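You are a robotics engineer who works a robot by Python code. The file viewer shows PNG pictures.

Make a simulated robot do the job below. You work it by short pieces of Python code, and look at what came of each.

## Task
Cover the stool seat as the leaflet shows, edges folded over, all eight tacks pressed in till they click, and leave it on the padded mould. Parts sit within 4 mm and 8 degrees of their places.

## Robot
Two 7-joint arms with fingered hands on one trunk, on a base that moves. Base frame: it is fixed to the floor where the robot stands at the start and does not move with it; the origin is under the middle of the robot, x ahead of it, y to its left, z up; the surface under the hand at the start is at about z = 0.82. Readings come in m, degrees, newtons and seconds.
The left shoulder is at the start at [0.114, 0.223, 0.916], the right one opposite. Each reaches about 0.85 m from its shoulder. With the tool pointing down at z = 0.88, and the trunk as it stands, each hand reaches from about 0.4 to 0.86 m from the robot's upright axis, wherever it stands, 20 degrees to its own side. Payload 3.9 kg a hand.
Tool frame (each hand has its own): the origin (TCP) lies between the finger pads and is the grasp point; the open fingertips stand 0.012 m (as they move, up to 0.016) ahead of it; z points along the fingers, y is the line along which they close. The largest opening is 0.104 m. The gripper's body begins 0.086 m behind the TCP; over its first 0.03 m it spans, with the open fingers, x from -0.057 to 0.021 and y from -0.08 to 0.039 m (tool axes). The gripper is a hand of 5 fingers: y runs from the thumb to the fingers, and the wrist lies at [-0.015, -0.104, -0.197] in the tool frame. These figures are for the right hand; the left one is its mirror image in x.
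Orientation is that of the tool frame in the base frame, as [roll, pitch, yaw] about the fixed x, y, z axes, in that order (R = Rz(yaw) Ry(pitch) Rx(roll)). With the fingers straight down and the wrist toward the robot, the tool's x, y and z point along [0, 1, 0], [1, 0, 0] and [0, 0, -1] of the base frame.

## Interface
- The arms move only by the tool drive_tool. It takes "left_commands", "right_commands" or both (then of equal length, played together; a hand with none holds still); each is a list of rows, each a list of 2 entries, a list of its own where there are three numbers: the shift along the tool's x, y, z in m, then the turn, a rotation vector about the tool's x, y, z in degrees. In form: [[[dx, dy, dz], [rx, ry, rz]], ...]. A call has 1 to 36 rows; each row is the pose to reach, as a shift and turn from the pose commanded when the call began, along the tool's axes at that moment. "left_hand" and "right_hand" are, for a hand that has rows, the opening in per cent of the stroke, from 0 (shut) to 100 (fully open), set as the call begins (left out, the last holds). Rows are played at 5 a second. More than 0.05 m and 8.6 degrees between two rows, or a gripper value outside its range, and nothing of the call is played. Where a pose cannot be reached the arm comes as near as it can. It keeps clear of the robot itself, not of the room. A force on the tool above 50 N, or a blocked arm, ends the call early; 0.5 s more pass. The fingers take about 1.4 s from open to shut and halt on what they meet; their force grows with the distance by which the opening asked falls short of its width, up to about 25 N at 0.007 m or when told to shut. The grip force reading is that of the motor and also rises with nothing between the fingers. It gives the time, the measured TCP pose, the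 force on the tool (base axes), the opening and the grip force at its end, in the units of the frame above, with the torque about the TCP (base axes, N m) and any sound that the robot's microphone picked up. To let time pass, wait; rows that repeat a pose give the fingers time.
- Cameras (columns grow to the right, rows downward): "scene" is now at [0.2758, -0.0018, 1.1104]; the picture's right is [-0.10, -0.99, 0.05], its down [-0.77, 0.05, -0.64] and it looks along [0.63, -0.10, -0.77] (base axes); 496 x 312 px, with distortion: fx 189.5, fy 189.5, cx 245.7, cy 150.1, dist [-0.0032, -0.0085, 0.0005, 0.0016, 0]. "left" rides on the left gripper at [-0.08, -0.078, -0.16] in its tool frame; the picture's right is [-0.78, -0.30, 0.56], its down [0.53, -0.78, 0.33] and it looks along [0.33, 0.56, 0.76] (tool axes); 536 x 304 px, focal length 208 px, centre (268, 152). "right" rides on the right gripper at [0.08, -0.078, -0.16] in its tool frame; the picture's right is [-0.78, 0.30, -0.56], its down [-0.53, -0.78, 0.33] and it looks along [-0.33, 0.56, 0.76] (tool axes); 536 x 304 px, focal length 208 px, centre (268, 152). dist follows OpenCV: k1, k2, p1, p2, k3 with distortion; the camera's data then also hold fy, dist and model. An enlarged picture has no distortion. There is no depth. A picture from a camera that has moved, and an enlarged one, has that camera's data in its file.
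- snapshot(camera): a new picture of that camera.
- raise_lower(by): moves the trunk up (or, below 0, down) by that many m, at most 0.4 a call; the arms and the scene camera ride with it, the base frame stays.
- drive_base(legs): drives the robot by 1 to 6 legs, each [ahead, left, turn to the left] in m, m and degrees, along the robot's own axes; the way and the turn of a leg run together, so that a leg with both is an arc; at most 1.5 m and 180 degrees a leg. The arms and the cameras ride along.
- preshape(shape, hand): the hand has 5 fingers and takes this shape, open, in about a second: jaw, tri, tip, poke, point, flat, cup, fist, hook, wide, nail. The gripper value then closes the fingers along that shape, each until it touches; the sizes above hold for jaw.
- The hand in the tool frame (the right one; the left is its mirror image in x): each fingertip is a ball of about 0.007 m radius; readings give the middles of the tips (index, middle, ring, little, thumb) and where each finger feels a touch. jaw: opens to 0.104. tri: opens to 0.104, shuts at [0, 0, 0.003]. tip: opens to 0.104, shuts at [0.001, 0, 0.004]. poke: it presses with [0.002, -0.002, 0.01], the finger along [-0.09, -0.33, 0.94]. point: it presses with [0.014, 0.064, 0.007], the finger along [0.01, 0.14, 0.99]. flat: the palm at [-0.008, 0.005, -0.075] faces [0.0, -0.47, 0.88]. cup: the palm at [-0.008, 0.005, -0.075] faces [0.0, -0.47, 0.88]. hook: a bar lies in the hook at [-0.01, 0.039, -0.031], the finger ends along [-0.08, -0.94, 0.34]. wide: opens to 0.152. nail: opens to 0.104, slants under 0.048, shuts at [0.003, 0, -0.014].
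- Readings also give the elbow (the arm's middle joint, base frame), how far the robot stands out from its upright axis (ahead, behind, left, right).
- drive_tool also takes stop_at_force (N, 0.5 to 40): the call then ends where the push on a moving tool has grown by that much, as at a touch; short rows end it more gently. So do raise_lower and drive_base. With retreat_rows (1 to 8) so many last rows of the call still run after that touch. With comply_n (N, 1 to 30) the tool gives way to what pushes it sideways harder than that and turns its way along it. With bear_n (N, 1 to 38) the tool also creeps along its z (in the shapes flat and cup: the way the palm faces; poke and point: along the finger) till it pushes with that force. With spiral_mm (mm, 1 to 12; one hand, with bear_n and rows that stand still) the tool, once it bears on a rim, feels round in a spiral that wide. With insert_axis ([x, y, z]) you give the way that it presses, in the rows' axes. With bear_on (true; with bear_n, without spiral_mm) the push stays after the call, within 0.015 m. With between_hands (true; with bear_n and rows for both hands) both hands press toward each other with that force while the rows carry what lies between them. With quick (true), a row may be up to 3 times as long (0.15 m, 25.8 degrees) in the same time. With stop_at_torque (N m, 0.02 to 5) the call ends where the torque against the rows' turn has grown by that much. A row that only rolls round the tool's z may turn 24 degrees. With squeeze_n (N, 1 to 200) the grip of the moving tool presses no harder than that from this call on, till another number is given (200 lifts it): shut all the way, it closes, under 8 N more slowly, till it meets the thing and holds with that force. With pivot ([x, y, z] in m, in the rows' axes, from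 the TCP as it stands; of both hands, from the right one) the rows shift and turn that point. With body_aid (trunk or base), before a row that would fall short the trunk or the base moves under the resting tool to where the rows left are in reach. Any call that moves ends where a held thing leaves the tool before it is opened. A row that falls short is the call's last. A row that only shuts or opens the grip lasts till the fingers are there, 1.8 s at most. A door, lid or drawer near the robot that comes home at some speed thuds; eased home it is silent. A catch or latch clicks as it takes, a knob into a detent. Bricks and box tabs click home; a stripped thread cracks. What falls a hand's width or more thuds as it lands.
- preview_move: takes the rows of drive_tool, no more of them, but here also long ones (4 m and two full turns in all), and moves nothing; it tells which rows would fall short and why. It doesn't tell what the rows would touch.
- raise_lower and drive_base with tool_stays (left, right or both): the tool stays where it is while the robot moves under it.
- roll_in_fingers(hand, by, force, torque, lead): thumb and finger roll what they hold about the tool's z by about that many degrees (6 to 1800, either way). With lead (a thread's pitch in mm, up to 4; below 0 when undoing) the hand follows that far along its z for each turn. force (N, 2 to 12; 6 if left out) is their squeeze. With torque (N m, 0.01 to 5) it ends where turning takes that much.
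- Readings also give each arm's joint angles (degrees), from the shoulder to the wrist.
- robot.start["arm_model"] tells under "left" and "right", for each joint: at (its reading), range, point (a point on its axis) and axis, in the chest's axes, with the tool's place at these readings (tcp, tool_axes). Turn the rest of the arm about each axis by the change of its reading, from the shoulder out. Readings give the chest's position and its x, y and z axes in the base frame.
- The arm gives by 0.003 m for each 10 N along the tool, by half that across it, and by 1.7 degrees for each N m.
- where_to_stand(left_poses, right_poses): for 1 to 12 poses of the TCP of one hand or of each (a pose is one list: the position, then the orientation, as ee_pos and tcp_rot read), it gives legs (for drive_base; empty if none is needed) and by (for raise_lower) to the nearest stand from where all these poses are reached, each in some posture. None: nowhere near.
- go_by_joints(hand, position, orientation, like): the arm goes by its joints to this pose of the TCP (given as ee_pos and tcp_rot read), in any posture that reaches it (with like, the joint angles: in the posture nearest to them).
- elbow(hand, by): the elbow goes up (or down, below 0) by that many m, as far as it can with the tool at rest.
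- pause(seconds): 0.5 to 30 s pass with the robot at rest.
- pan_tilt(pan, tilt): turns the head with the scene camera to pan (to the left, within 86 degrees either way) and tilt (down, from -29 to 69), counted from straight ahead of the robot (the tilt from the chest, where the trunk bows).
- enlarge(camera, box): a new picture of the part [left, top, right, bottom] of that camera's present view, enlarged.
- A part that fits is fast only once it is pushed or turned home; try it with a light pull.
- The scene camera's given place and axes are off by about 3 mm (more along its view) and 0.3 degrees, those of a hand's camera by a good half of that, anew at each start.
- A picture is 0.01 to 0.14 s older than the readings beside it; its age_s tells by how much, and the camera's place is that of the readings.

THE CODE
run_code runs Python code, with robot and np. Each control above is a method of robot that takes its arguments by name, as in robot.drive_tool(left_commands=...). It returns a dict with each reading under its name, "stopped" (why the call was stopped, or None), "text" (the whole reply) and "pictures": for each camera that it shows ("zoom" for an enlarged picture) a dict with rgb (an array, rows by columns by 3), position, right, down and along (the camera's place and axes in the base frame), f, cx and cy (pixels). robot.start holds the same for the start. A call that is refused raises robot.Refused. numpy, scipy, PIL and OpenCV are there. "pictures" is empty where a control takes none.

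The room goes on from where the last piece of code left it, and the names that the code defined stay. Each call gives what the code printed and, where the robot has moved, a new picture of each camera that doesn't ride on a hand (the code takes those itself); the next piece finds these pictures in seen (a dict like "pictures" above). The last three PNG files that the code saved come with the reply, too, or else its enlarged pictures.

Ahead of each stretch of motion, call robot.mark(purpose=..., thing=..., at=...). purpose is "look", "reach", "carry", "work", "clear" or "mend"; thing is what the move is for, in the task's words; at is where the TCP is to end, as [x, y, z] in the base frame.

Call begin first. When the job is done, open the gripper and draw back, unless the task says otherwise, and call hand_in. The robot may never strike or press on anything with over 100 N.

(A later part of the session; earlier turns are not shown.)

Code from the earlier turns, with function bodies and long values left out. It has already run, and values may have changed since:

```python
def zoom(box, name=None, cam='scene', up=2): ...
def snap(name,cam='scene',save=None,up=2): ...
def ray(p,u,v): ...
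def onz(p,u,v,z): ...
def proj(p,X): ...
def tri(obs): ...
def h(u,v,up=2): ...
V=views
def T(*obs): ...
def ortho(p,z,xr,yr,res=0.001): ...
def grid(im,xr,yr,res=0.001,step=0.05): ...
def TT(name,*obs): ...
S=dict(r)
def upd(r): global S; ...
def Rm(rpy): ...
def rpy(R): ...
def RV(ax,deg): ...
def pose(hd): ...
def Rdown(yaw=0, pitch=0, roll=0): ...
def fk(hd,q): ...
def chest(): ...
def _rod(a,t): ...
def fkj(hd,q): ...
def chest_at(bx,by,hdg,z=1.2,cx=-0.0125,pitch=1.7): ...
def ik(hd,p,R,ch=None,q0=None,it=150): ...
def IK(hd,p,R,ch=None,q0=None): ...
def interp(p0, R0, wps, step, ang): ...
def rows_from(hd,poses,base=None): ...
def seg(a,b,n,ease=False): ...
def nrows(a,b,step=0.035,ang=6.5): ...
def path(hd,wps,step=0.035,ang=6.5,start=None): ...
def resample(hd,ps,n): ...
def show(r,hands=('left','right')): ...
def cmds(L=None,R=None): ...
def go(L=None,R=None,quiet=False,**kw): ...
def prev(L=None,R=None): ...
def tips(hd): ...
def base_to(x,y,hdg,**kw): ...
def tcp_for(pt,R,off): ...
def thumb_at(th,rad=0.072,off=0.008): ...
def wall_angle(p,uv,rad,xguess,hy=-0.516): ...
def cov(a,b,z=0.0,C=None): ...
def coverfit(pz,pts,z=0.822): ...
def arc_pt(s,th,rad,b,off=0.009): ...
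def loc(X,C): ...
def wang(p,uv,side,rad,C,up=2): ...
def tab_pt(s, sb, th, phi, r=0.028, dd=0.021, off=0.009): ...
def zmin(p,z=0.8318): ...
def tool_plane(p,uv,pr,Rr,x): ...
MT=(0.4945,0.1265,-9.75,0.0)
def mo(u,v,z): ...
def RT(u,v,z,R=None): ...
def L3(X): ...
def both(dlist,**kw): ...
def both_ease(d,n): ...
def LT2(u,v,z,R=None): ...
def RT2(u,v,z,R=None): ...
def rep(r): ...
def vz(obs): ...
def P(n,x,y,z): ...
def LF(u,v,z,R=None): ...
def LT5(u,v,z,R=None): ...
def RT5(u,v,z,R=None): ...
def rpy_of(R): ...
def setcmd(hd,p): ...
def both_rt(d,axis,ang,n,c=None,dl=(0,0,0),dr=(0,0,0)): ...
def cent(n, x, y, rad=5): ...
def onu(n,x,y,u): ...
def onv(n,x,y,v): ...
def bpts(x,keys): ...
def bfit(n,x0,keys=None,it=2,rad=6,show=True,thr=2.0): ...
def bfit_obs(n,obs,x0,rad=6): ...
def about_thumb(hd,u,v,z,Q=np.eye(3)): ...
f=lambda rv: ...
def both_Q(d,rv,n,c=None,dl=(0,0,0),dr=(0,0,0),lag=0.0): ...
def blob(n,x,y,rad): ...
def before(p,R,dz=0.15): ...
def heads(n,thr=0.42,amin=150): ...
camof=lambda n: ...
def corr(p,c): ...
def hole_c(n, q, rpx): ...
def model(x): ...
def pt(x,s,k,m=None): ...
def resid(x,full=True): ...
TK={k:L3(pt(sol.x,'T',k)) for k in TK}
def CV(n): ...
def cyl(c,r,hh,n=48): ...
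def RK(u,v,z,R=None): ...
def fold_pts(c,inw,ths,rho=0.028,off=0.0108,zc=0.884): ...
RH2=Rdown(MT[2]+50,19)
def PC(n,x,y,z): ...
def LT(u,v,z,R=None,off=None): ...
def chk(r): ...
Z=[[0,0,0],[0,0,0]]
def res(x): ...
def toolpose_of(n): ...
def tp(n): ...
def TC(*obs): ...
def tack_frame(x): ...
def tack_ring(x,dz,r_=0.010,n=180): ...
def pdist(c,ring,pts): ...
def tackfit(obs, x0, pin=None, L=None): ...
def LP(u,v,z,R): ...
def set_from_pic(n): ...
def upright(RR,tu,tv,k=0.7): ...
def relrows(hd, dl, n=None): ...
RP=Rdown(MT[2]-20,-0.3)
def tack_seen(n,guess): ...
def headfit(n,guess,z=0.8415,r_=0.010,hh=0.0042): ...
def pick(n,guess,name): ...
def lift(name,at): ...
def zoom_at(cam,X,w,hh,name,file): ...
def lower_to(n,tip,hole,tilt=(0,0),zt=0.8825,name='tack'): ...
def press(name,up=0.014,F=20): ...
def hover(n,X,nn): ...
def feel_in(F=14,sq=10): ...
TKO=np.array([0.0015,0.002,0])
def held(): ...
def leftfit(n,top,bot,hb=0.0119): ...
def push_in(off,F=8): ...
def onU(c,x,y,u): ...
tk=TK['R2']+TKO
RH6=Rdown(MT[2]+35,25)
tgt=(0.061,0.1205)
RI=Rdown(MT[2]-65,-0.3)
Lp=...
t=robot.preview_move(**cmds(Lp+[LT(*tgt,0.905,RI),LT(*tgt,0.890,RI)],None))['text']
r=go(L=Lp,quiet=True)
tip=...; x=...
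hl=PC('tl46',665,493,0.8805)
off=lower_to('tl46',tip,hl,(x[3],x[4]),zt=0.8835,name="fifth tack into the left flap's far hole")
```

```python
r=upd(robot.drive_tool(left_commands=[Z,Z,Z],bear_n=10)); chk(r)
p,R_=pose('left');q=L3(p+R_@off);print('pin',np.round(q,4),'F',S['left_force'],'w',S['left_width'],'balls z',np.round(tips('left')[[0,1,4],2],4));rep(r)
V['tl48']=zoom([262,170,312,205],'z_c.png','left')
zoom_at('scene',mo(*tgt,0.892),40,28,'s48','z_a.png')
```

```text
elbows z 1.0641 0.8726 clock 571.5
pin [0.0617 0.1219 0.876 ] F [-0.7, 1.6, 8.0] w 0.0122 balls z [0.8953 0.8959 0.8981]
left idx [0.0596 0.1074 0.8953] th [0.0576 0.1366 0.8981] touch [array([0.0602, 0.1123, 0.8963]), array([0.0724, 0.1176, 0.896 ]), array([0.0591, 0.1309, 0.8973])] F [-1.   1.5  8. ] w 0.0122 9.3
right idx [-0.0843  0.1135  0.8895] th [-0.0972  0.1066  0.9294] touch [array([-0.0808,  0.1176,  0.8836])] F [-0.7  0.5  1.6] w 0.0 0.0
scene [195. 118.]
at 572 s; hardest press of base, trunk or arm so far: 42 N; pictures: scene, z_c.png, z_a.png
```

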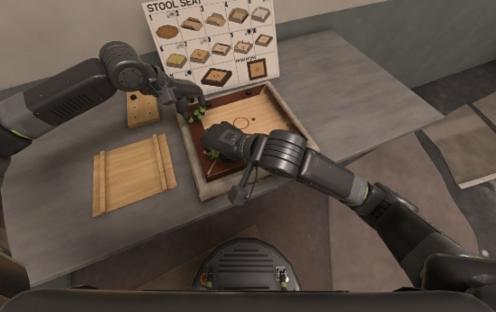

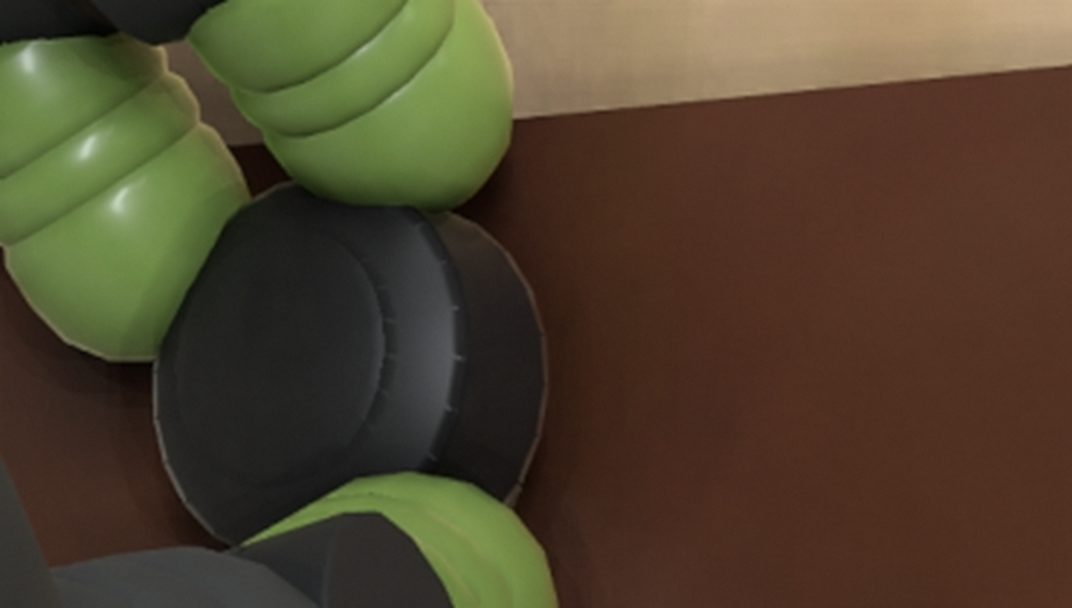

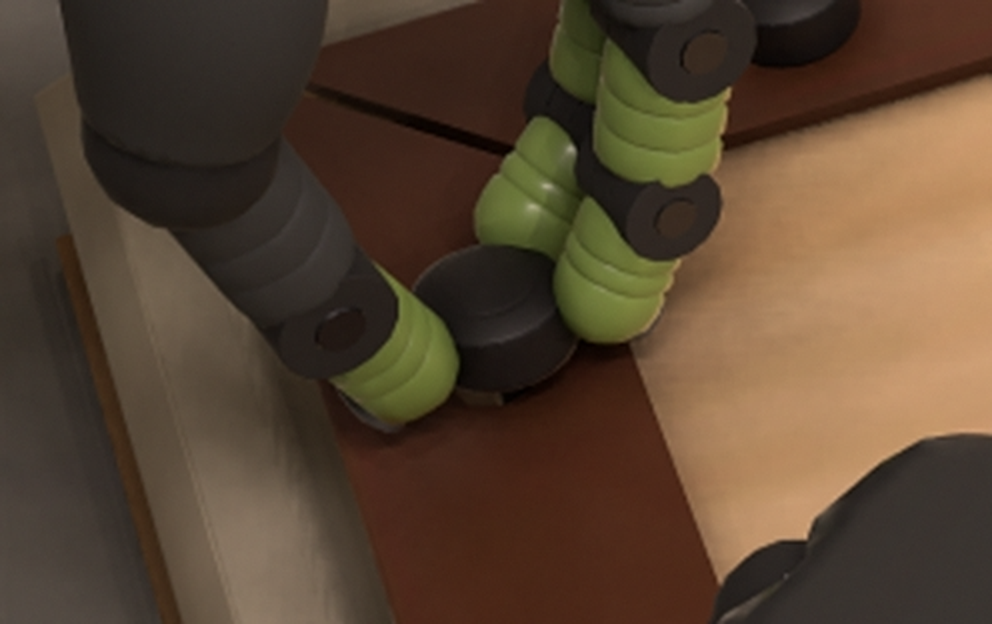

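```python
obs=[('tl48','top',[(153,395),(163,455),(195,520),(225,546),(160,345),(235,220),(290,184),(418,210),(450,265),(465,335),(458,405),(440,460)]),
('tl48','bot',[(475,220),(515,262),(540,320),(548,380),(538,450),(520,490)]),
('s48','bot',[(460,387),(490,393),(525,387),(555,372),(575,348)]),
('s48','top',[(415,288),(435,262),(470,247),(510,246),(545,256),(465,346),(500,345),(535,332)])]
x,tip=tackfit(obs,[0.06,0.121,0.89],L=0.0123)
pp,RR=tp('tl48');print('head bottom in tool',np.round(RR.T@(mo(*x[:3])-pp),4))
# flap height from its free edge seen by both cameras
for z in (0.882,0.884,0.886): print(z,'edge L',PC('tl48',800,92,z),'S',PC('s48',670,460,z))
print('FL head top by scene',PC('s46',803,38,0.8925))
```

```text
head bottom [0.0582 0.1222 0.8918] tilt [ 4.5 -1.8] h,L [0.0082 0.0123] pin tip [0.0573 0.1226 0.8795] rms 0.16
head bottom in tool [-0.0019 -0.0032  0.0075]
0.882 edge L [0.0382 0.1053 0.882 ] S [0.038  0.1057 0.882 ]
0.884 edge L [0.0374 0.1058 0.884 ] S [0.0362 0.1057 0.884 ]
0.886 edge L [0.0366 0.1064 0.886 ] S [0.0344 0.1058 0.886 ]
FL head top by scene [0.1062 0.0685 0.8925]
at 572 s; hardest press of base, trunk or arm so far: 42 N; pictures: none, as the robot has not moved
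```

```python
r=upd(robot.drive_tool(left_commands=relrows('left',[(-0.0005,0.0007,0),(-0.0010,0.0013,0),(-0.0010,0.0013,0),(-0.0010,0.0013,0)]),bear_n=11)); chk(r)
p,R_=pose('left');q=L3(p+R_@off);print('pin',np.round(q,4),'F',S['left_force'],'w',S['left_width'],'balls z',np.round(tips('left')[[0,1,4],2],4));rep(r)
V['tl49']=zoom([262,170,312,205],'z_c.png','left')
zoom_at('scene',mo(*tgt,0.892),40,28,'s49','z_a.png')
```

```text
elbows z 1.0644 0.8726 clock 573.0
pin [0.0612 0.1224 0.8738] F [-1.7, 0.4, 10.0] w 0.0125 balls z [0.893  0.8935 0.8959]
left idx [0.059  0.1078 0.893 ] th [0.0569 0.137  0.8959] touch [array([0.0587, 0.1127, 0.8931]), array([0.0718, 0.1168, 0.8935]), array([0.0582, 0.1319, 0.8958])] F [-1.7  0.1 10. ] w 0.0125 8.9
right idx [-0.0816  0.1141  0.8902] th [-0.0971  0.1064  0.9294] touch [array([-0.0797,  0.1192,  0.8837])] F [-1.4  0.8  0.9] w 0.0 0.1
scene [195. 119.]
at 573 s; hardest press of base, trunk or arm so far: 42 N; pictures: scene, z_c.png, z_a.png
```

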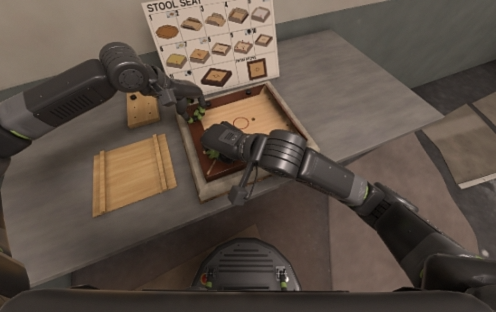

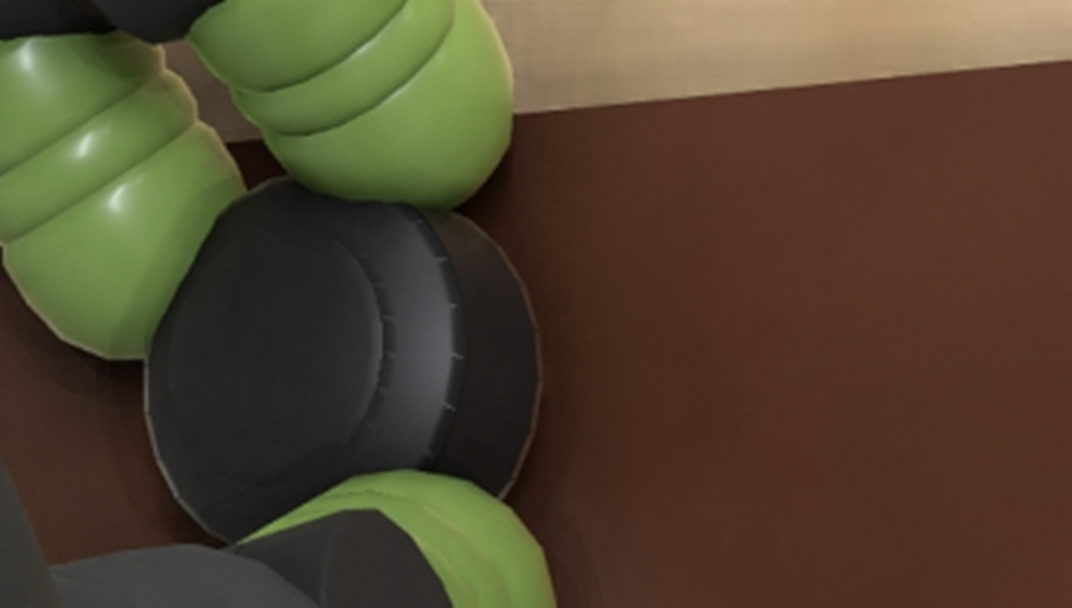

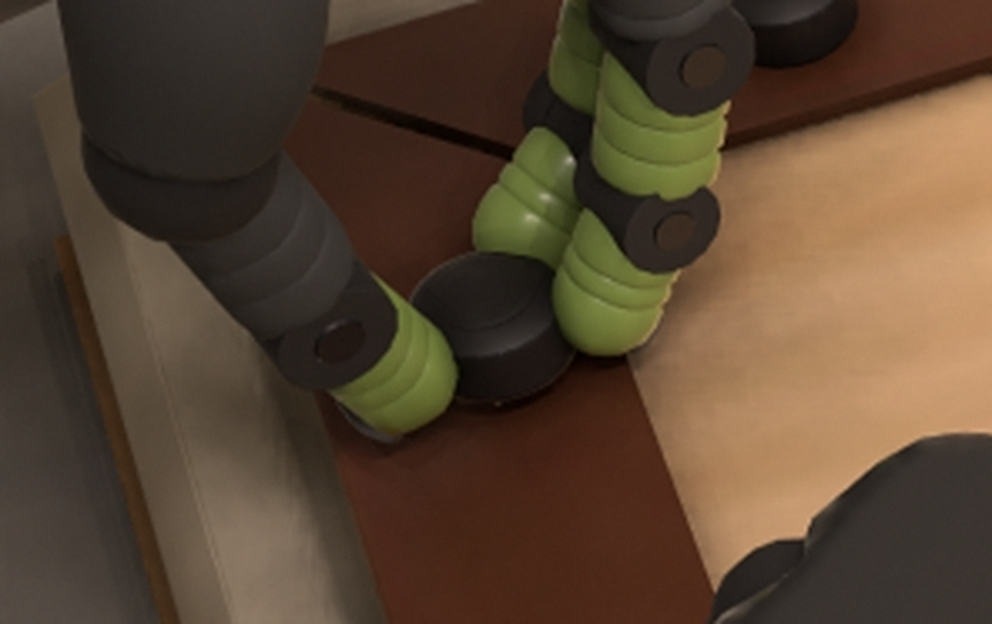

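```python
def press(name,up=0.014,F=20,pre=0.0):
    Rl=pose('left')[1];zz=Rl.T@np.array([0,0,1.0])
    robot.mark(purpose="work",thing=name,at=list(np.round(pose('left')[0]+[0,0,0.008],4)))
    r=upd(robot.drive_tool(left_commands=[[list(map(float,zz*z)),[0,0,0]] for z in (pre*0.8,pre+0.003,pre+0.009,pre+up)],left_hand=20)); chk(r)
    print('  up',np.round([L3(t) for t in tips('left')[[0,1,4]]],4).tolist(),S['left_force'],S['left_width'])
    zmin=tips('left')[[0,1,4],2].min()
    if zmin<0.902: print('too low');return r
    r=upd(robot.drive_tool(left_commands=[Z]*9,left_hand=0,squeeze_n=15,bear_n=F)); chk(r); rep(r);print(S['left_fingertips'],r.get('left_mean force'));return r
r=press("fifth tack pressed home",up=0.014,pre=0.004)
zoom_at('scene',mo(*tgt,0.892),40,28,'s50','z_a.png')
```

```text
elbows z 1.0698 0.8726 clock 574.4
  up [[0.0591, 0.1035, 0.9042], [0.0762, 0.1124, 0.9041], [0.0533, 0.1401, 0.9069]] [1.0, 0.4, -0.2] 0.0194
  >> heard: snap
  elbows z 1.0623 0.8726 clock 577.1
left idx [0.0561 0.1131 0.9005] th [0.0614 0.1206 0.9025] touch [array([0.0671, 0.1224, 0.8974]), array([0.0589, 0.1199, 0.8982])] F [ 3.  -1.4 17. ] w 0.0 15.0
right idx [-0.0784  0.115   0.8905] th [-0.0974  0.1051  0.9297] touch [] F [ 0.1  0.1 -0.2] w 0.0 0.0
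[[-0.0086, 0.0036, 0.0041], [0.0101, 0.0022, 0.0029], [0.0257, -0.0051, -0.0663], [0.0377, -0.0058, -0.0711], [-0.0007, -0.0011, 0.0023]] [1.63, -1.15, 14.81]
scene [195. 119.]
at 577 s; hardest press of base, trunk or arm so far: 42 N; pictures: scene, z_a.png
```

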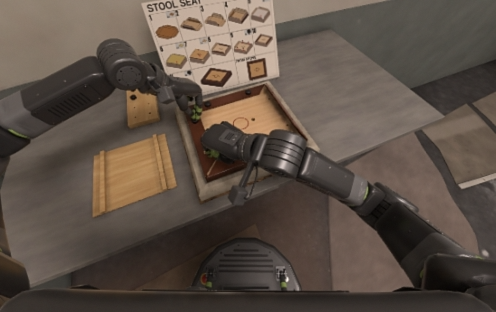

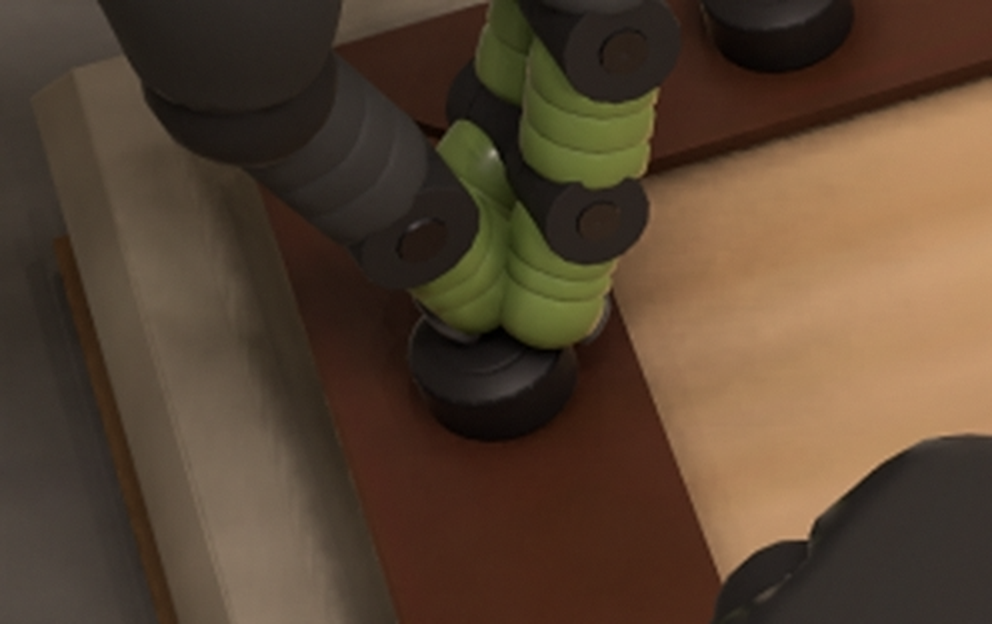

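```python
GO=(0,0.0005,0.003)
tk=TK['L2']+TKO
RH7=Rdown(MT[2]+88,19);uR=0.080
Lp=path('left',[(*LT(0.062,0.122,0.928,RI),1),(*LT(0.075,0.14,0.952,RI),1),(*LT(0.17,0.225,0.962,Rdown(MT[2]-45,-0.3)),4),(*LT(0.275,0.292,0.945,RP),5),(*LT(tk[0],tk[1],0.91,RP),2),(*LT(tk[0],tk[1],0.882,RP),2)])
Rp=path('right',[(*RK(-0.079,0.114,0.900,RH6),1),(*RK(-0.078,0.108,0.920,RH6),1),(*RK(-0.068,0.085,0.940,Rdown(MT[2]+40,24)),1),(*RK(0.07,-0.125,0.950,RH7),9),(*RK(uR,-0.142,0.942,RH7),1),(*RK(uR,-0.144,0.930,RH7),1),(*RK(uR,-0.144,0.922,RH7),1)])
print(len(Lp),len(Rp))
t=robot.preview_move(**cmds(Lp+[Lp[-1]],Rp+[RK(uR,-0.12,0.891,RH7)]))['text'];print(t)
if 'every row' in t:
    robot.mark(purpose="reach",thing="sixth tack (left hand) and right short flap (right hand)",at=list(np.round(LT(tk[0],tk[1],0.846)[0],4)))
    r=go(Lp,Rp,quiet=True,left_hand=26); chk(r); rep(r);print(np.round(L3(S['right_elbow']),3),np.round(L3(S['left_elbow']),3))
    V['tl51']=zoom([235,135,335,245],'z_c.png','left')
    V['sb51']=zoom([175,70,315,185],'z_a.png','scene')
    X=tack_seen('tl51',tk)
```

```text
15 15
right hand would fall short: row 13, 14, 15, 16 (row 13: the arm is stretched; short by 0.021 m and 0.0 degrees; the last pose is in reach with the trunk moved by -0.15 m; with body_aid the robot looks for a place from which the rows are in reach)
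left fingertips at the last pose, as now bent (base frame): [[0.842, 0.371, 0.869], [0.85, 0.388, 0.87], [0.853, 0.404, 0.939], [0.857, 0.415, 0.944], [0.842, 0.38, 0.871]]
right fingertips at the last pose, as now bent (base frame): [[0.552, -0.006, 0.89], [0.56, -0.028, 0.937], [0.574, -0.037, 0.943], [0.586, -0.044, 0.949], [0.546, -0.023, 0.931]]
at 577 s; hardest press of base, trunk or arm so far: 42 N; pictures: scene
```

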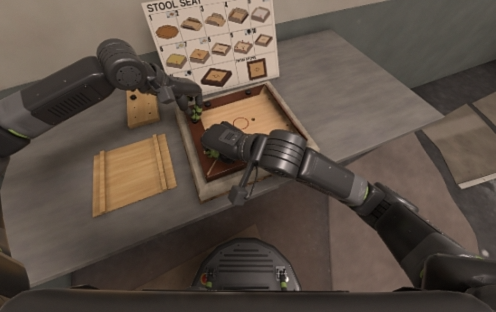

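```python
def chain(pts,r_,n=4):
    out=[]
    for a,b in zip(pts[:-1],pts[1:]):
        for t_ in np.linspace(0,1,n): out.append((*(np.array(a)*(1-t_)+np.array(b)*t_),r_))
    return out
body=chain([(-0.015,0.008,-0.10),(-0.015,-0.06,-0.16)],0.040)+[(-0.015,-0.104,-0.197,0.052),(0.08,-0.078,-0.16,0.028)]+chain([(0.02,-0.09,-0.17),(0.08,-0.078,-0.16)],0.012)
SR=np.array(body+chain([(0.002,0,0.002),(0.006,0.02,-0.05),(0.008,0.028,-0.09)],0.011)+chain([(-0.01,0.03,-0.055),(-0.046,0.025,-0.065)],0.012)+chain([(0.006,-0.003,-0.04),(0.012,-0.042,-0.065),(0.005,-0.04,-0.11)],0.014))
SL=np.array(body+chain([(0.009,0.018,0),(0.009,0.045,-0.045),(0.01,0.03,-0.09)],0.011)+chain([(-0.009,0.018,0),(-0.009,0.045,-0.045)],0.011)+chain([(-0.025,0.03,-0.055),(-0.046,0.025,-0.065)],0.012)+chain([(0,-0.022,0),(0.005,-0.05,-0.05),(0.005,-0.04,-0.10)],0.015))*[-1,1,1,1]
def gap(pl,pr):
    A=pl[0]+SL[:,:3]@pl[1].T;B=pr[0]+SR[:,:3]@pr[1].T
    D=np.linalg.norm(A[:,None]-B[None],axis=2)-SL[:,3][:,None]-SR[:,3][None];return round(float(D.min()),3)
print('LF as done',gap(LT(0.061,0.1215,0.893,Rdown(MT[2]-65,0)),RK(-0.078,0.116,0.891,RH6)),'NL as done',gap(LT(-0.107,0.067,0.893,Rdown(MT[2]-22,0)),RK(-0.108,-0.043,0.891,RH2)))
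for hole,us,yws in (((-0.0585,-0.126),(0.04,0.08),(60,70,80)),((0.0617,-0.126),(-0.08,),(35,50,65,80))):
    for u_ in us:
        for yw in yws:
            for pt in (19,30):
                Rr=Rdown(MT[2]+yw,pt);pr=RK(u_,-0.12,0.891,Rr)
                ok='every row' in robot.preview_move(right_commands=rows_from('right',[RK(u_,-0.144,0.945,Rr),pr]))['text']
                print(hole,u_,yw,pt,ok,{yl:min(gap(LT(*hole,z,Rdown(MT[2]+yl,0)),pr) for z in (0.893,0.91,0.93)) for yl in (-20,-35,-50,-65,-80)})
```

```text
LF as done 0.051 NL as done 0.068
(-0.0585, -0.126) 0.04 60 19 True {-20: 0.003, -35: 0.004, -50: 0.003, -65: 0.001, -80: -0.002}
(-0.0585, -0.126) 0.04 60 30 True {-20: 0.004, -35: 0.003, -50: 0.005, -65: 0.004, -80: -0.003}
(-0.0585, -0.126) 0.04 70 19 True {-20: 0.013, -35: 0.013, -50: 0.014, -65: 0.006, -80: 0.004}
(-0.0585, -0.126) 0.04 70 30 True {-20: 0.012, -35: 0.012, -50: 0.014, -65: 0.01, -80: 0.004}
(-0.0585, -0.126) 0.04 80 19 True {-20: 0.018, -35: 0.019, -50: 0.018, -65: 0.011, -80: 0.01}
(-0.0585, -0.126) 0.04 80 30 True {-20: 0.02, -35: 0.019, -50: 0.022, -65: 0.016, -80: 0.012}
(-0.0585, -0.126) 0.08 60 19 True {-20: 0.011, -35: 0.005, -50: -0.002, -65: -0.005, -80: -0.004}
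(-0.0585, -0.126) 0.08 60 30 True {-20: 0.031, -35: 0.026, -50: 0.016, -65: 0.008, -80: 0.005}
(-0.0585, -0.126) 0.08 70 19 True {-20: 0.031, -35: 0.023, -50: 0.019, -65: 0.018, -80: 0.017}
(-0.0585, -0.126) 0.08 70 30 True {-20: 0.05, -35: 0.041, -50: 0.033, -65: 0.028, -80: 0.029}
(-0.0585, -0.126) 0.08 80 19 True {-20: 0.05, -35: 0.044, -50: 0.04, -65: 0.041, -80: 0.038}
(-0.0585, -0.126) 0.08 80 30 False {-20: 0.058, -35: 0.057, -50: 0.053, -65: 0.051, -80: 0.049}
(0.0617, -0.126) -0.08 35 19 True {-20: 0.02, -35: 0.012, -50: 0.017, -65: 0.035, -80: 0.058}
(0.0617, -0.126) -0.08 35 30 True {-20: 0.033, -35: 0.028, -50: 0.035, -65: 0.053, -80: 0.077}
(0.0617, -0.126) -0.08 50 19 True {-20: 0.015, -35: 0.007, -50: 0.014, -65: 0.033, -80: 0.056}
(0.0617, -0.126) -0.08 50 30 True {-20: 0.025, -35: 0.022, -50: 0.032, -65: 0.051, -80: 0.076}
(0.0617, -0.126) -0.08 65 19 True {-20: 0.005, -35: 0.003, -50: 0.011, -65: 0.029, -80: 0.053}
(0.0617, -0.126) -0.08 65 30 True {-20: 0.018, -35: 0.016, -50: 0.028, -65: 0.048, -80: 0.072}
(0.0617, -0.126) -0.08 80 19 True {-20: -0.004, -35: -0.001, -50: 0.008, -65: 0.026, -80: 0.048}
(0.0617, -0.126) -0.08 80 30 True {-20: 0.011, -35: 0.012, -50: 0.024, -65: 0.044, -80: 0.067}
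at 577 s; hardest press of base, trunk or arm so far: 42 N; pictures: scene
```

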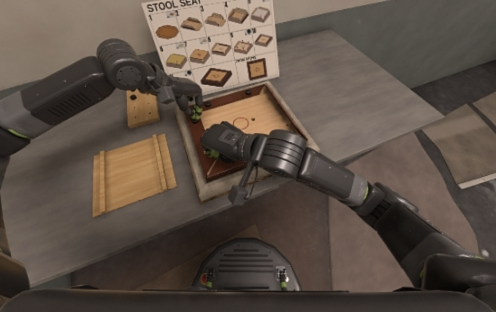

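```python
RH8=Rdown(MT[2]+42,27);uR=-0.076
Rp=path('right',[(*RK(-0.079,0.114,0.900,RH6),1),(*RK(-0.078,0.108,0.920,RH6),1),(*RK(-0.078,0.085,0.942,RH6),1),(*RK(-0.078,0.04,0.952,RH6),2),(*RK(uR,-0.125,0.952,RH8),7),(*RK(uR,-0.142,0.944,RH8),1),(*RK(uR,-0.145,0.932,RH8),1),(*RK(uR,-0.145,0.922,RH8),1)])
t=robot.preview_move(**cmds(Lp+[Lp[-1]],Rp+[RK(uR,-0.12,0.891,RH8)]))['text'];print(len(Rp),t)
print(robot.preview_move(left_commands=rows_from('left',[LT(0.06,0.12,0.96,RI),LT(0.06,-0.126,0.96,RI),LT(0.0617,-0.126,0.89,RI)]))['text'][:200])
if 'every row' in t:
    robot.mark(purpose="reach",thing="sixth tack (left hand) and right short flap (right hand)",at=list(np.round(LT(tk[0],tk[1],0.846)[0],4)))
    r=go(Lp,Rp,quiet=True,left_hand=26); chk(r); rep(r);print(np.round(L3(S['right_elbow']),3),np.round(L3(S['left_elbow']),3))
    V['tl51']=zoom([235,135,335,245],'z_c.png','left')
    V['sb51']=zoom([175,70,315,185],'z_a.png','scene')
    X=tack_seen('tl51',tk)
```

```text
15 every row is in reach
left fingertips at the last pose, as now bent (base frame): [[0.842, 0.371, 0.869], [0.85, 0.388, 0.87], [0.853, 0.404, 0.939], [0.857, 0.415, 0.944], [0.842, 0.38, 0.871]]
right fingertips at the last pose, as now bent (base frame): [[0.397, 0.022, 0.89], [0.382, -0.002, 0.933], [0.384, -0.019, 0.938], [0.387, -0.033, 0.943], [0.376, 0.012, 0.927]]
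every row is in reach
left fingertips at the last pose, as now bent (base frame): [[0.524, -0.009, 0.876], [0.542, -0.002, 0.877], [0.555, 0.006, 0.946], [0.567, 0.011, 0.951], [0.53, -0.002, 0.878]]
  elbows z 1.06 0.959 clock 580.5
left idx [0.3162 0.2948 0.8687] th [0.2802 0.3169 0.8703] touch [] F [-0.8  0.1 -0.1] w 0.0259 0.1
right idx [-0.0815 -0.1456  0.9197] th [-0.1004 -0.1589  0.9579] touch [] F [ 0.3 -0.6  0.7] w 0.0 0.1
[-0.481 -0.329  0.959] [-0.043  0.527  1.06 ]
  blob [557.7 315.6] area 1.01 tcp [0.301  0.3087 0.8727] tack [0.3025 0.3072 0.8415] in tool [-0.0008  0.0026  0.0312]
at 581 s; hardest press of base, trunk or arm so far: 42 N; pictures: scene, z_c.png, z_a.png
```

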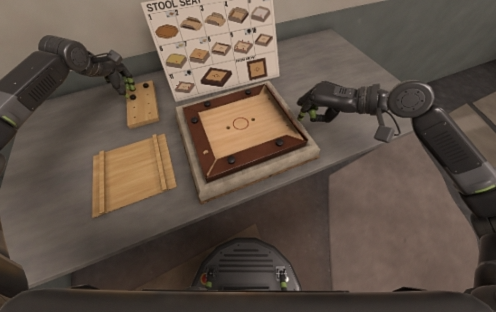

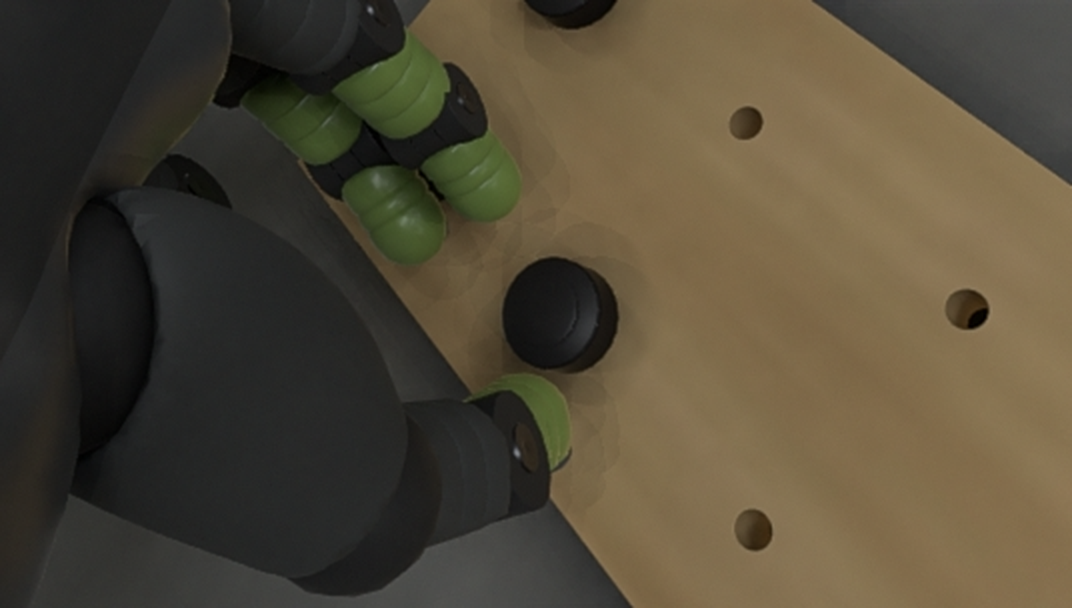

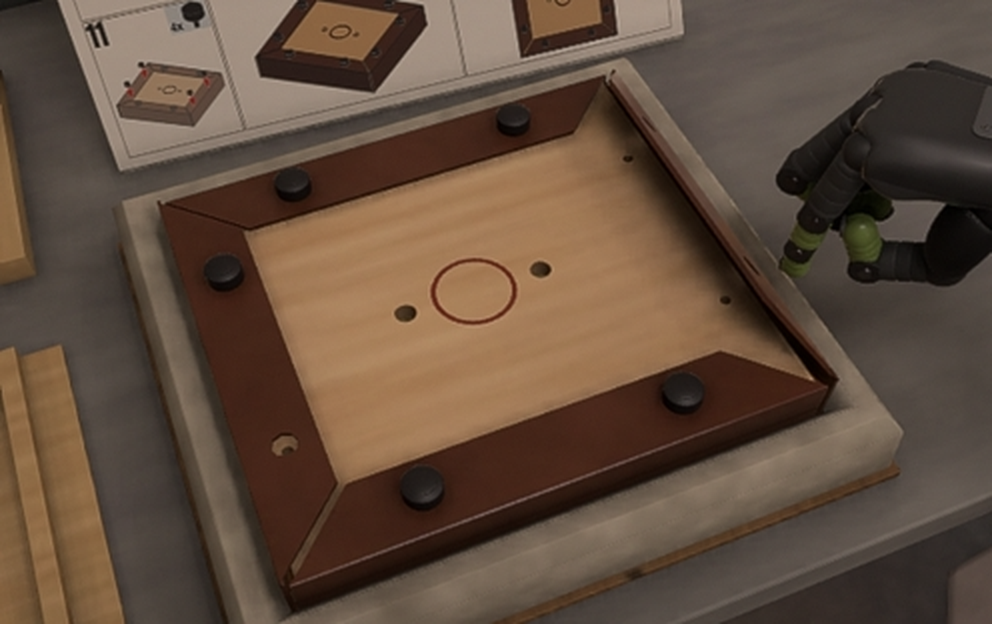

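```python
uR=-0.078
set_from_pic('tl51')
Lp=path('left',[(*LT(X[0],X[1],0.863,RP),1),(*LT(X[0],X[1],0.857,RP),1),(*LT(X[0],X[1],0.853,RP),1),(*LT(X[0],X[1],0.8515,RP),1)])
Rp=path('right',[(*RK(*q,RH8),1) for q in fold_pts((uR,-0.1478),(0,1),[32,46,58,70])])
robot.mark(purpose="work",thing="right short flap folded in; left fingers round the sixth tack",at=list(np.round(RK(uR,-0.12,0.892,RH8)[0],4)))
r=go(Lp,Rp,quiet=True); chk(r); rep(r);setcmd('right',Rp[-1])
Rq=path('right',[(*RK(*fold_pts((uR,-0.1478),(0,1),[80])[0],RH8),1),(*RK(uR,-0.1190,0.8945,RH8),1),(*RK(uR,-0.1187,0.8915,RH8),1),(*RK(uR,-0.1187,0.890,RH8),1)])
r=go(R=Rq,quiet=True,stop_at_force=4); chk(r); rep(r)
V['tl52']=zoom([235,135,335,245],None,'left');X=tack_seen('tl52',tk);pp,RR=tp('tl52');e=RR.T@(mo(*X)-pp)
if np.hypot(e[0]-0.001,e[1]-0.0007)<0.0035 and e[2]>0.0085:
    pick('tl52',tk,'sixth tack');lift('sixth tack',mo(0.0617,-0.126,0.905));print(held())
V['sb52']=zoom([245,75,315,145],'z_a.png','scene')
```

```text
elbows z 1.0543 0.9548 clock 581.8
left idx [0.3171 0.2943 0.8526] th [0.2809 0.316  0.8533] touch [] F [-0.3 -0.8  0.9] w 0.0259 0.2
right idx [-0.0755 -0.1244  0.9055] th [-0.0964 -0.1381  0.9439] touch [array([-0.0729, -0.1182,  0.9007])] F [0.4 0.5 0.7] w 0.0 0.1
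  elbows z 1.0543 0.9486 clock 583.0
left idx [0.3171 0.2943 0.8527] th [0.2809 0.316  0.8534] touch [] F [-0.2 -1.  -0.8] w 0.0259 0.0
right idx [-0.0774 -0.119   0.8917] th [-0.0975 -0.1311  0.9301] touch [array([-0.0757, -0.1142,  0.8849])] F [ 0.7 -0.2  1.3] w 0.0 0.0
  blob [509. 311.] area 1.05 tcp [0.303  0.3073 0.857 ] tack [0.3046 0.3079 0.8415] in tool [0.0011 0.0013 0.0155]
  blob [509. 311.] shift [0.0001 0.0006 0.0067]
  elbows z 1.0503 0.9486 clock 584.2
[[0.3186, 0.2923, 0.8458], [0.3245, 0.3074, 0.8459], [0.2824, 0.3141, 0.8465]] [-0.2, 1.1, 8.7]
  elbows z 1.049 0.9486 clock 585.6
[[0.3116, 0.2928, 0.8461], [0.318, 0.3084, 0.8451], [0.2862, 0.3118, 0.8473]] [-0.4, 0.1, 6.6] 0.0136 [[-0.0091, 0.0128, 0.0035], [0.0078, 0.0135, 0.0045], [0.0245, -0.0073, -0.0588], [0.0355, -0.0084, -0.0651], [0.0002, -0.0175, 0.0022]]
  elbows z 1.0653 0.9486 clock 587.7
left idx [0.3103 0.2942 0.885 ] th [0.2859 0.3137 0.886 ] touch [array([0.3055, 0.2987, 0.8846]), array([0.311 , 0.3109, 0.8847]), array([0.2913, 0.3114, 0.8849])] F [ 0.2 -0.9  0.3] w 0.0136 4.6
right idx [-0.0845 -0.1243  0.8893] th [-0.0965 -0.1323  0.9283] touch [array([-0.0818, -0.1191,  0.8823])] F [ 0.5 -0.2  1.2] w 0.0 0.0
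True
at 588 s; hardest press of base, trunk or arm so far: 42 N; pictures: scene, z_b.png, z_c.png, z_a.png
```

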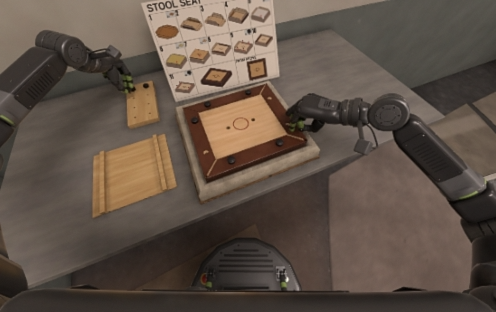

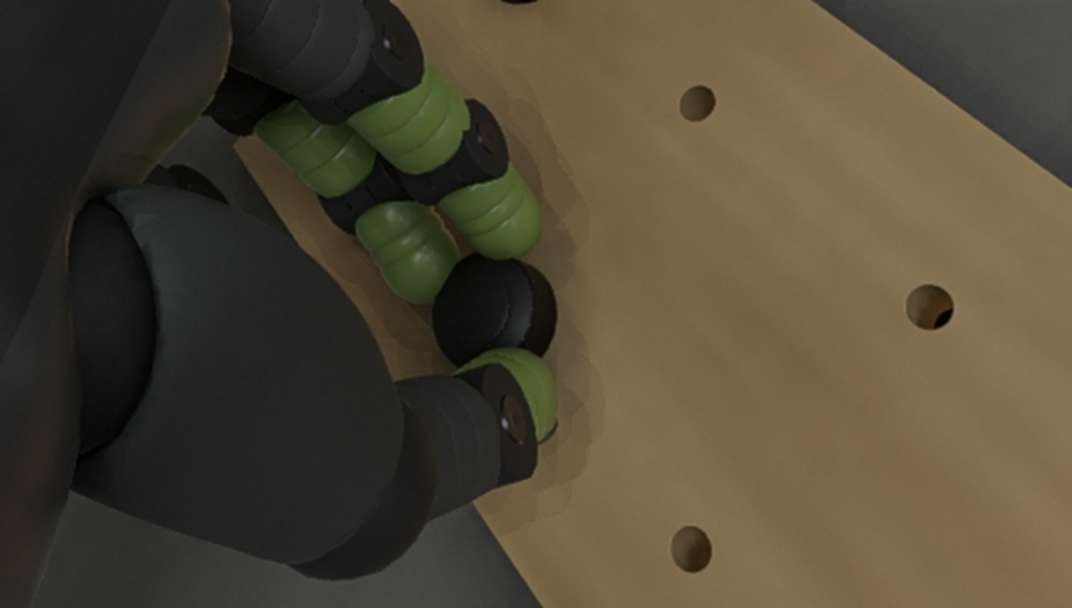

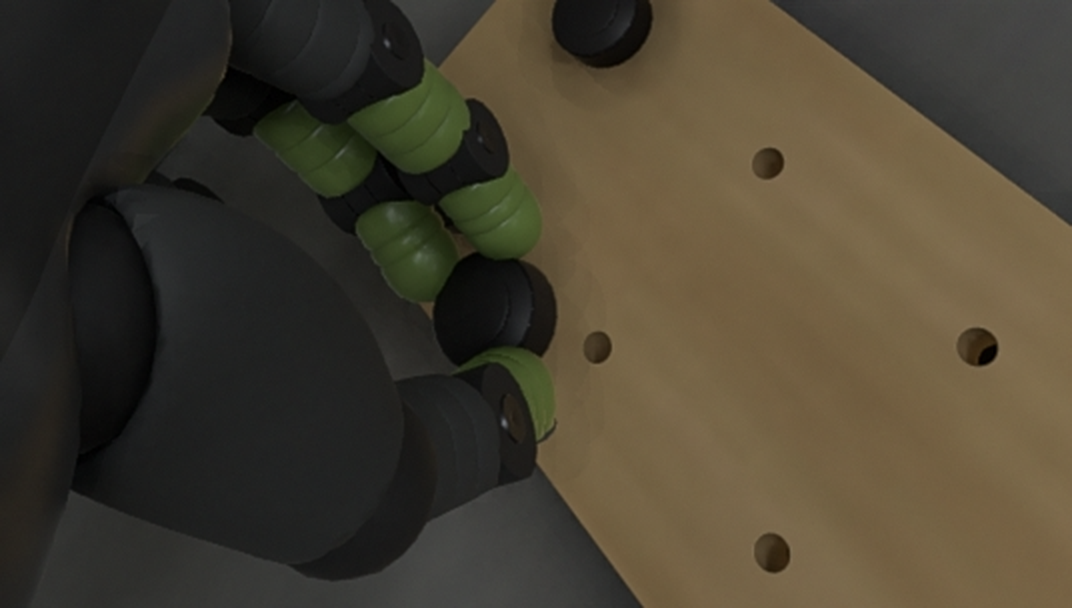

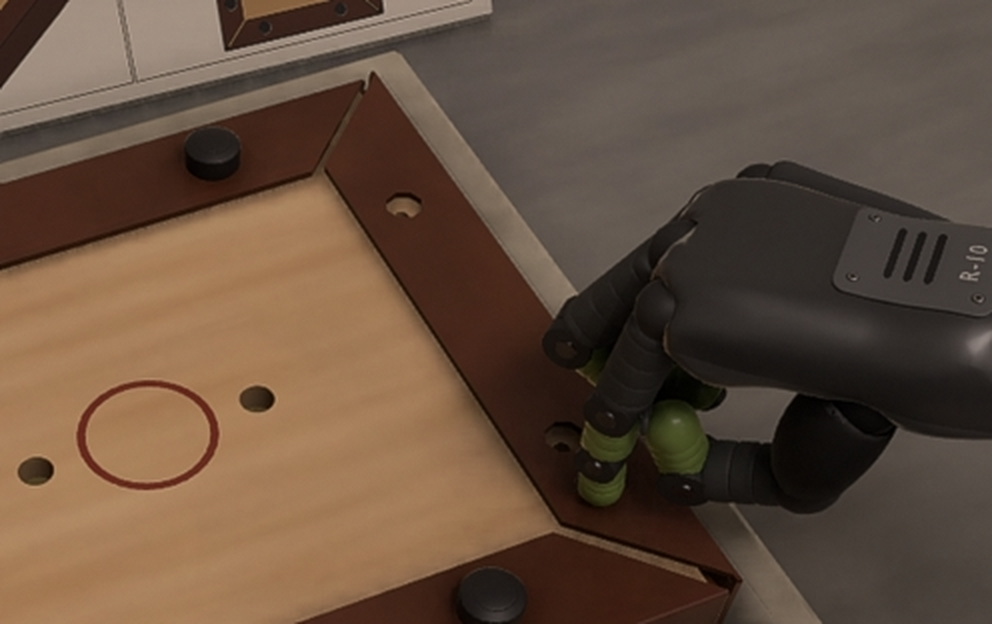

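```python
GO=(0,0,0.003);tgt=(0.0617,-0.126);RI=Rdown(MT[2]-68,-0.3)
Lp=path('left',[(*LT(0.298,0.305,0.913,RP),1),(*LT(0.27,0.29,0.94,Rdown(MT[2]-24,-0.3)),1),(*LT(0.155,0.205,0.952,Rdown(MT[2]-42,-0.3)),4),(*LT(0.095,0.09,0.952,Rdown(MT[2]-58,-0.3)),4),(*LT(0.066,-0.08,0.950,RI),5),(*LT(0.063,-0.118,0.940,RI),2),(*LT(*tgt,0.926,RI),1)])
print('gap',min(gap(p,pose('right')) for p in Lp+[LT(*tgt,0.893,RI)]))
t=robot.preview_move(**cmds(Lp+[LT(*tgt,0.905,RI),LT(*tgt,0.890,RI)],None))['text'];print(t)
if 'every row' in t:
    r=go(L=Lp,quiet=True); chk(r); rep(r)
    V['tl53']=zoom([262,170,312,205],'z_c.png','left')
    zoom_at('right',mo(*tgt,0.902),56,42,'tr53','z_b.png')
    zoom_at('scene',mo(*tgt,0.902),40,28,'s53','z_a.png')
```

```text
gap 0.048
every row is in reach
left fingertips at the last pose, as now bent (base frame): [[0.528, -0.022, 0.887], [0.545, -0.019, 0.887], [0.558, 0.003, 0.955], [0.569, 0.005, 0.96], [0.532, 0.009, 0.888]]
  elbows z 1.0719 0.9496 clock 592.5
left idx [ 0.0559 -0.1386  0.9249] th [ 0.0563 -0.1099  0.926 ] touch [array([ 0.0587, -0.1337,  0.9255]), array([ 0.0698, -0.1307,  0.9245]), array([ 0.0577, -0.1146,  0.9246])] F [-0.4  0.1  0.2] w 0.0124 3.9
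right idx [-0.0814 -0.1235  0.8891] th [-0.0969 -0.1325  0.9282] touch [array([-0.0796, -0.1176,  0.8835])] F [0.  0.  0.6] w 0.0 0.1
right [321. 169.]
scene [269.  93.]
at 593 s; hardest press of base, trunk or arm so far: 42 N; pictures: scene, z_c.png, z_b.png, z_a.png
```

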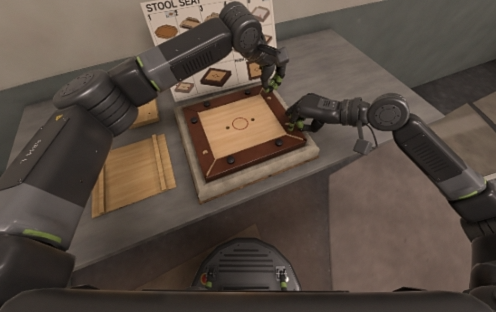

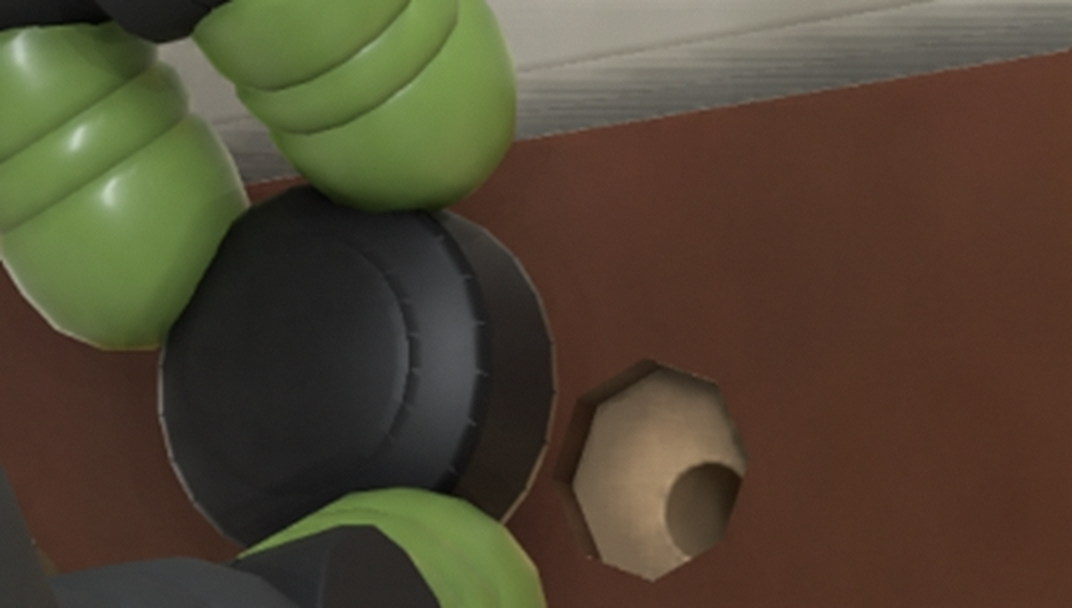

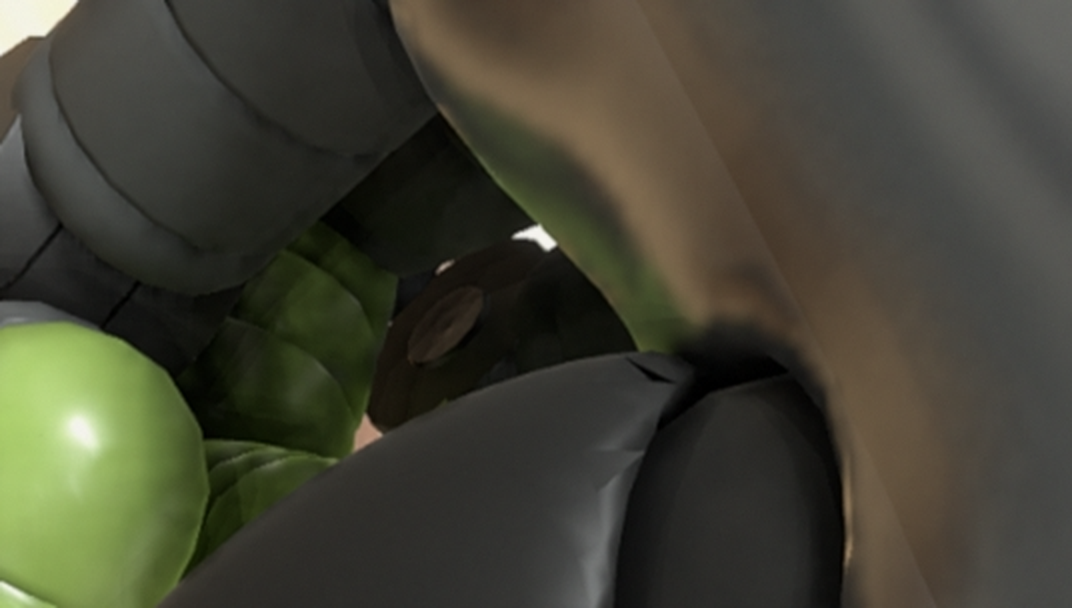

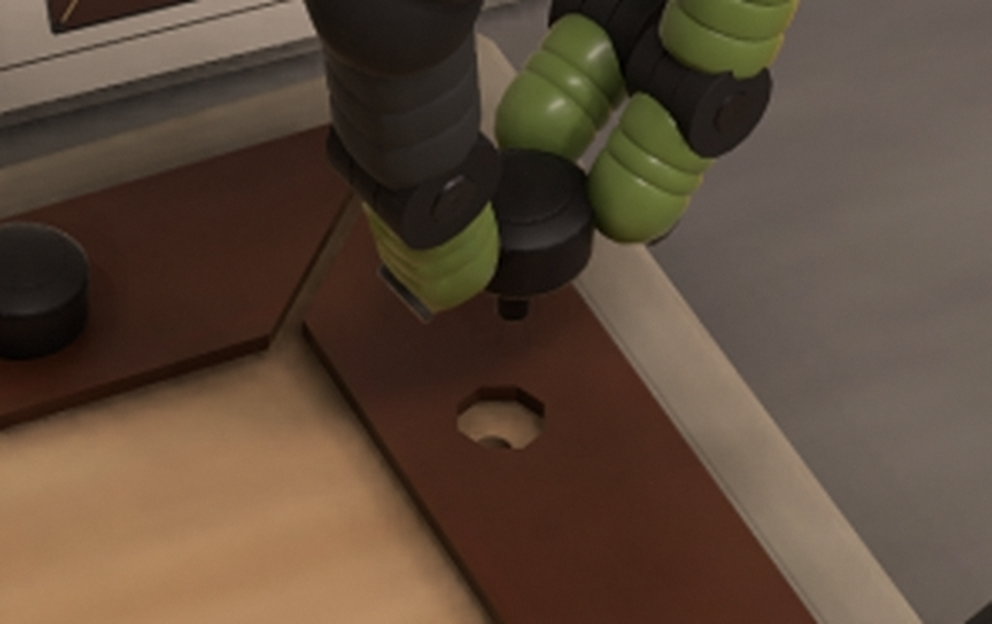

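```python
x,tip=leftfit('tl53',[(159,395),(168,455),(195,512),(232,542),(166,340),(238,218),(300,186),(440,215),(472,270),(488,340),(482,410),(456,478)],[(478,222),(520,265),(548,320),(556,385),(546,450),(518,505)])
hl=PC('tl53',709,512,0.8805);print('hole L',hl,'S',PC('s53',491,452,0.8805),'pin by scene',PC('s53',513,309,tip[2]))
for z in (0.884,0.886): print('flap hole',PC('tl53',650,469,z),PC('s53',501,418,z))
print('tri flap',np.round(L3(TC(('tl53',650,469),('s53',501,418))[0]),4),'board',np.round(L3(TC(('tl53',709,512),('s53',491,452))[0]),4))
```

```text
tl53 head [ 0.062  -0.1272  0.9153] tilt [-4.5  3.1] tip [ 0.0629 -0.1279  0.903 ] in tool [ 0.0008 -0.      0.0241] rms 0.26
hole L [ 0.0598 -0.1255  0.8805] S [ 0.0585 -0.1247  0.8805] pin by scene [ 0.0621 -0.1279  0.903 ]
flap hole [ 0.062  -0.1278  0.884 ] [ 0.061  -0.1273  0.884 ]
flap hole [ 0.061  -0.1274  0.886 ] [ 0.0591 -0.1261  0.886 ]
tri flap [ 0.0629 -0.1283  0.8821] board [ 0.0609 -0.1261  0.878 ]
at 593 s; hardest press of base, trunk or arm so far: 42 N; pictures: none, as the robot has not moved
```

```python
pp,RR=tp('tl53');off=RR.T@(mo(*tip)-pp);Rn=upright(RR,x[3],x[4]);setcmd('left',(pp,RR))
pts=[(0.0618,-0.1273,0.898),(0.0613,-0.1269,0.891),(0.0612,-0.1268,0.886),(0.0610,-0.1266,0.883),(0.0603,-0.1258,0.8818)]
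Lp=[(tcp_for(mo(*q),Rn,off),Rn) for q in pts]
robot.mark(purpose="work",thing="sixth tack into the right flap's far hole",at=list(np.round(Lp[-1][0]-[0,0,0.011],4)))
r=go(L=Lp,quiet=True,stop_at_force=4); chk(r); print('F',S['left_force'],'pin',np.round(L3(pose('left')[0]+pose('left')[1]@off),4))
zoom_at('scene',mo(*tgt,0.892),40,28,'s54','z_b.png')
q=push_in(off,F=9);rep(r)
V['tl55']=zoom([262,170,312,205],'z_c.png','left')
zoom_at('scene',mo(*tgt,0.892),40,28,'s55','z_a.png')
```

```text
elbows z 1.0632 0.9488 clock 594.7
F [1.6, -0.1, 2.4] pin [ 0.061  -0.1236  0.8818]
scene [269.  96.]
  elbows z 1.0645 0.9488 clock 595.8
pin [ 0.0589 -0.1229  0.8788] F [0.7, -1.7, 5.2] w 0.013 balls z [0.8984 0.8987 0.9019]
left idx [ 0.0546 -0.136   0.8984] th [ 0.0551 -0.1108  0.9019] touch [array([ 0.0564, -0.1336,  0.898 ]), array([ 0.0687, -0.1307,  0.8949]), array([ 0.0568, -0.1153,  0.8978])] F [1.6 0.2 2.4] w 0.0124 5.3
right idx [-0.0841 -0.1232  0.8893] th [-0.0968 -0.1323  0.9281] touch [array([-0.0818, -0.1192,  0.8824])] F [0.4 0.5 1.7] w 0.0 0.1
scene [269.  96.]
at 596 s; hardest press of base, trunk or arm so far: 42 N; pictures: scene, z_b.png, z_c.png, z_a.png
```

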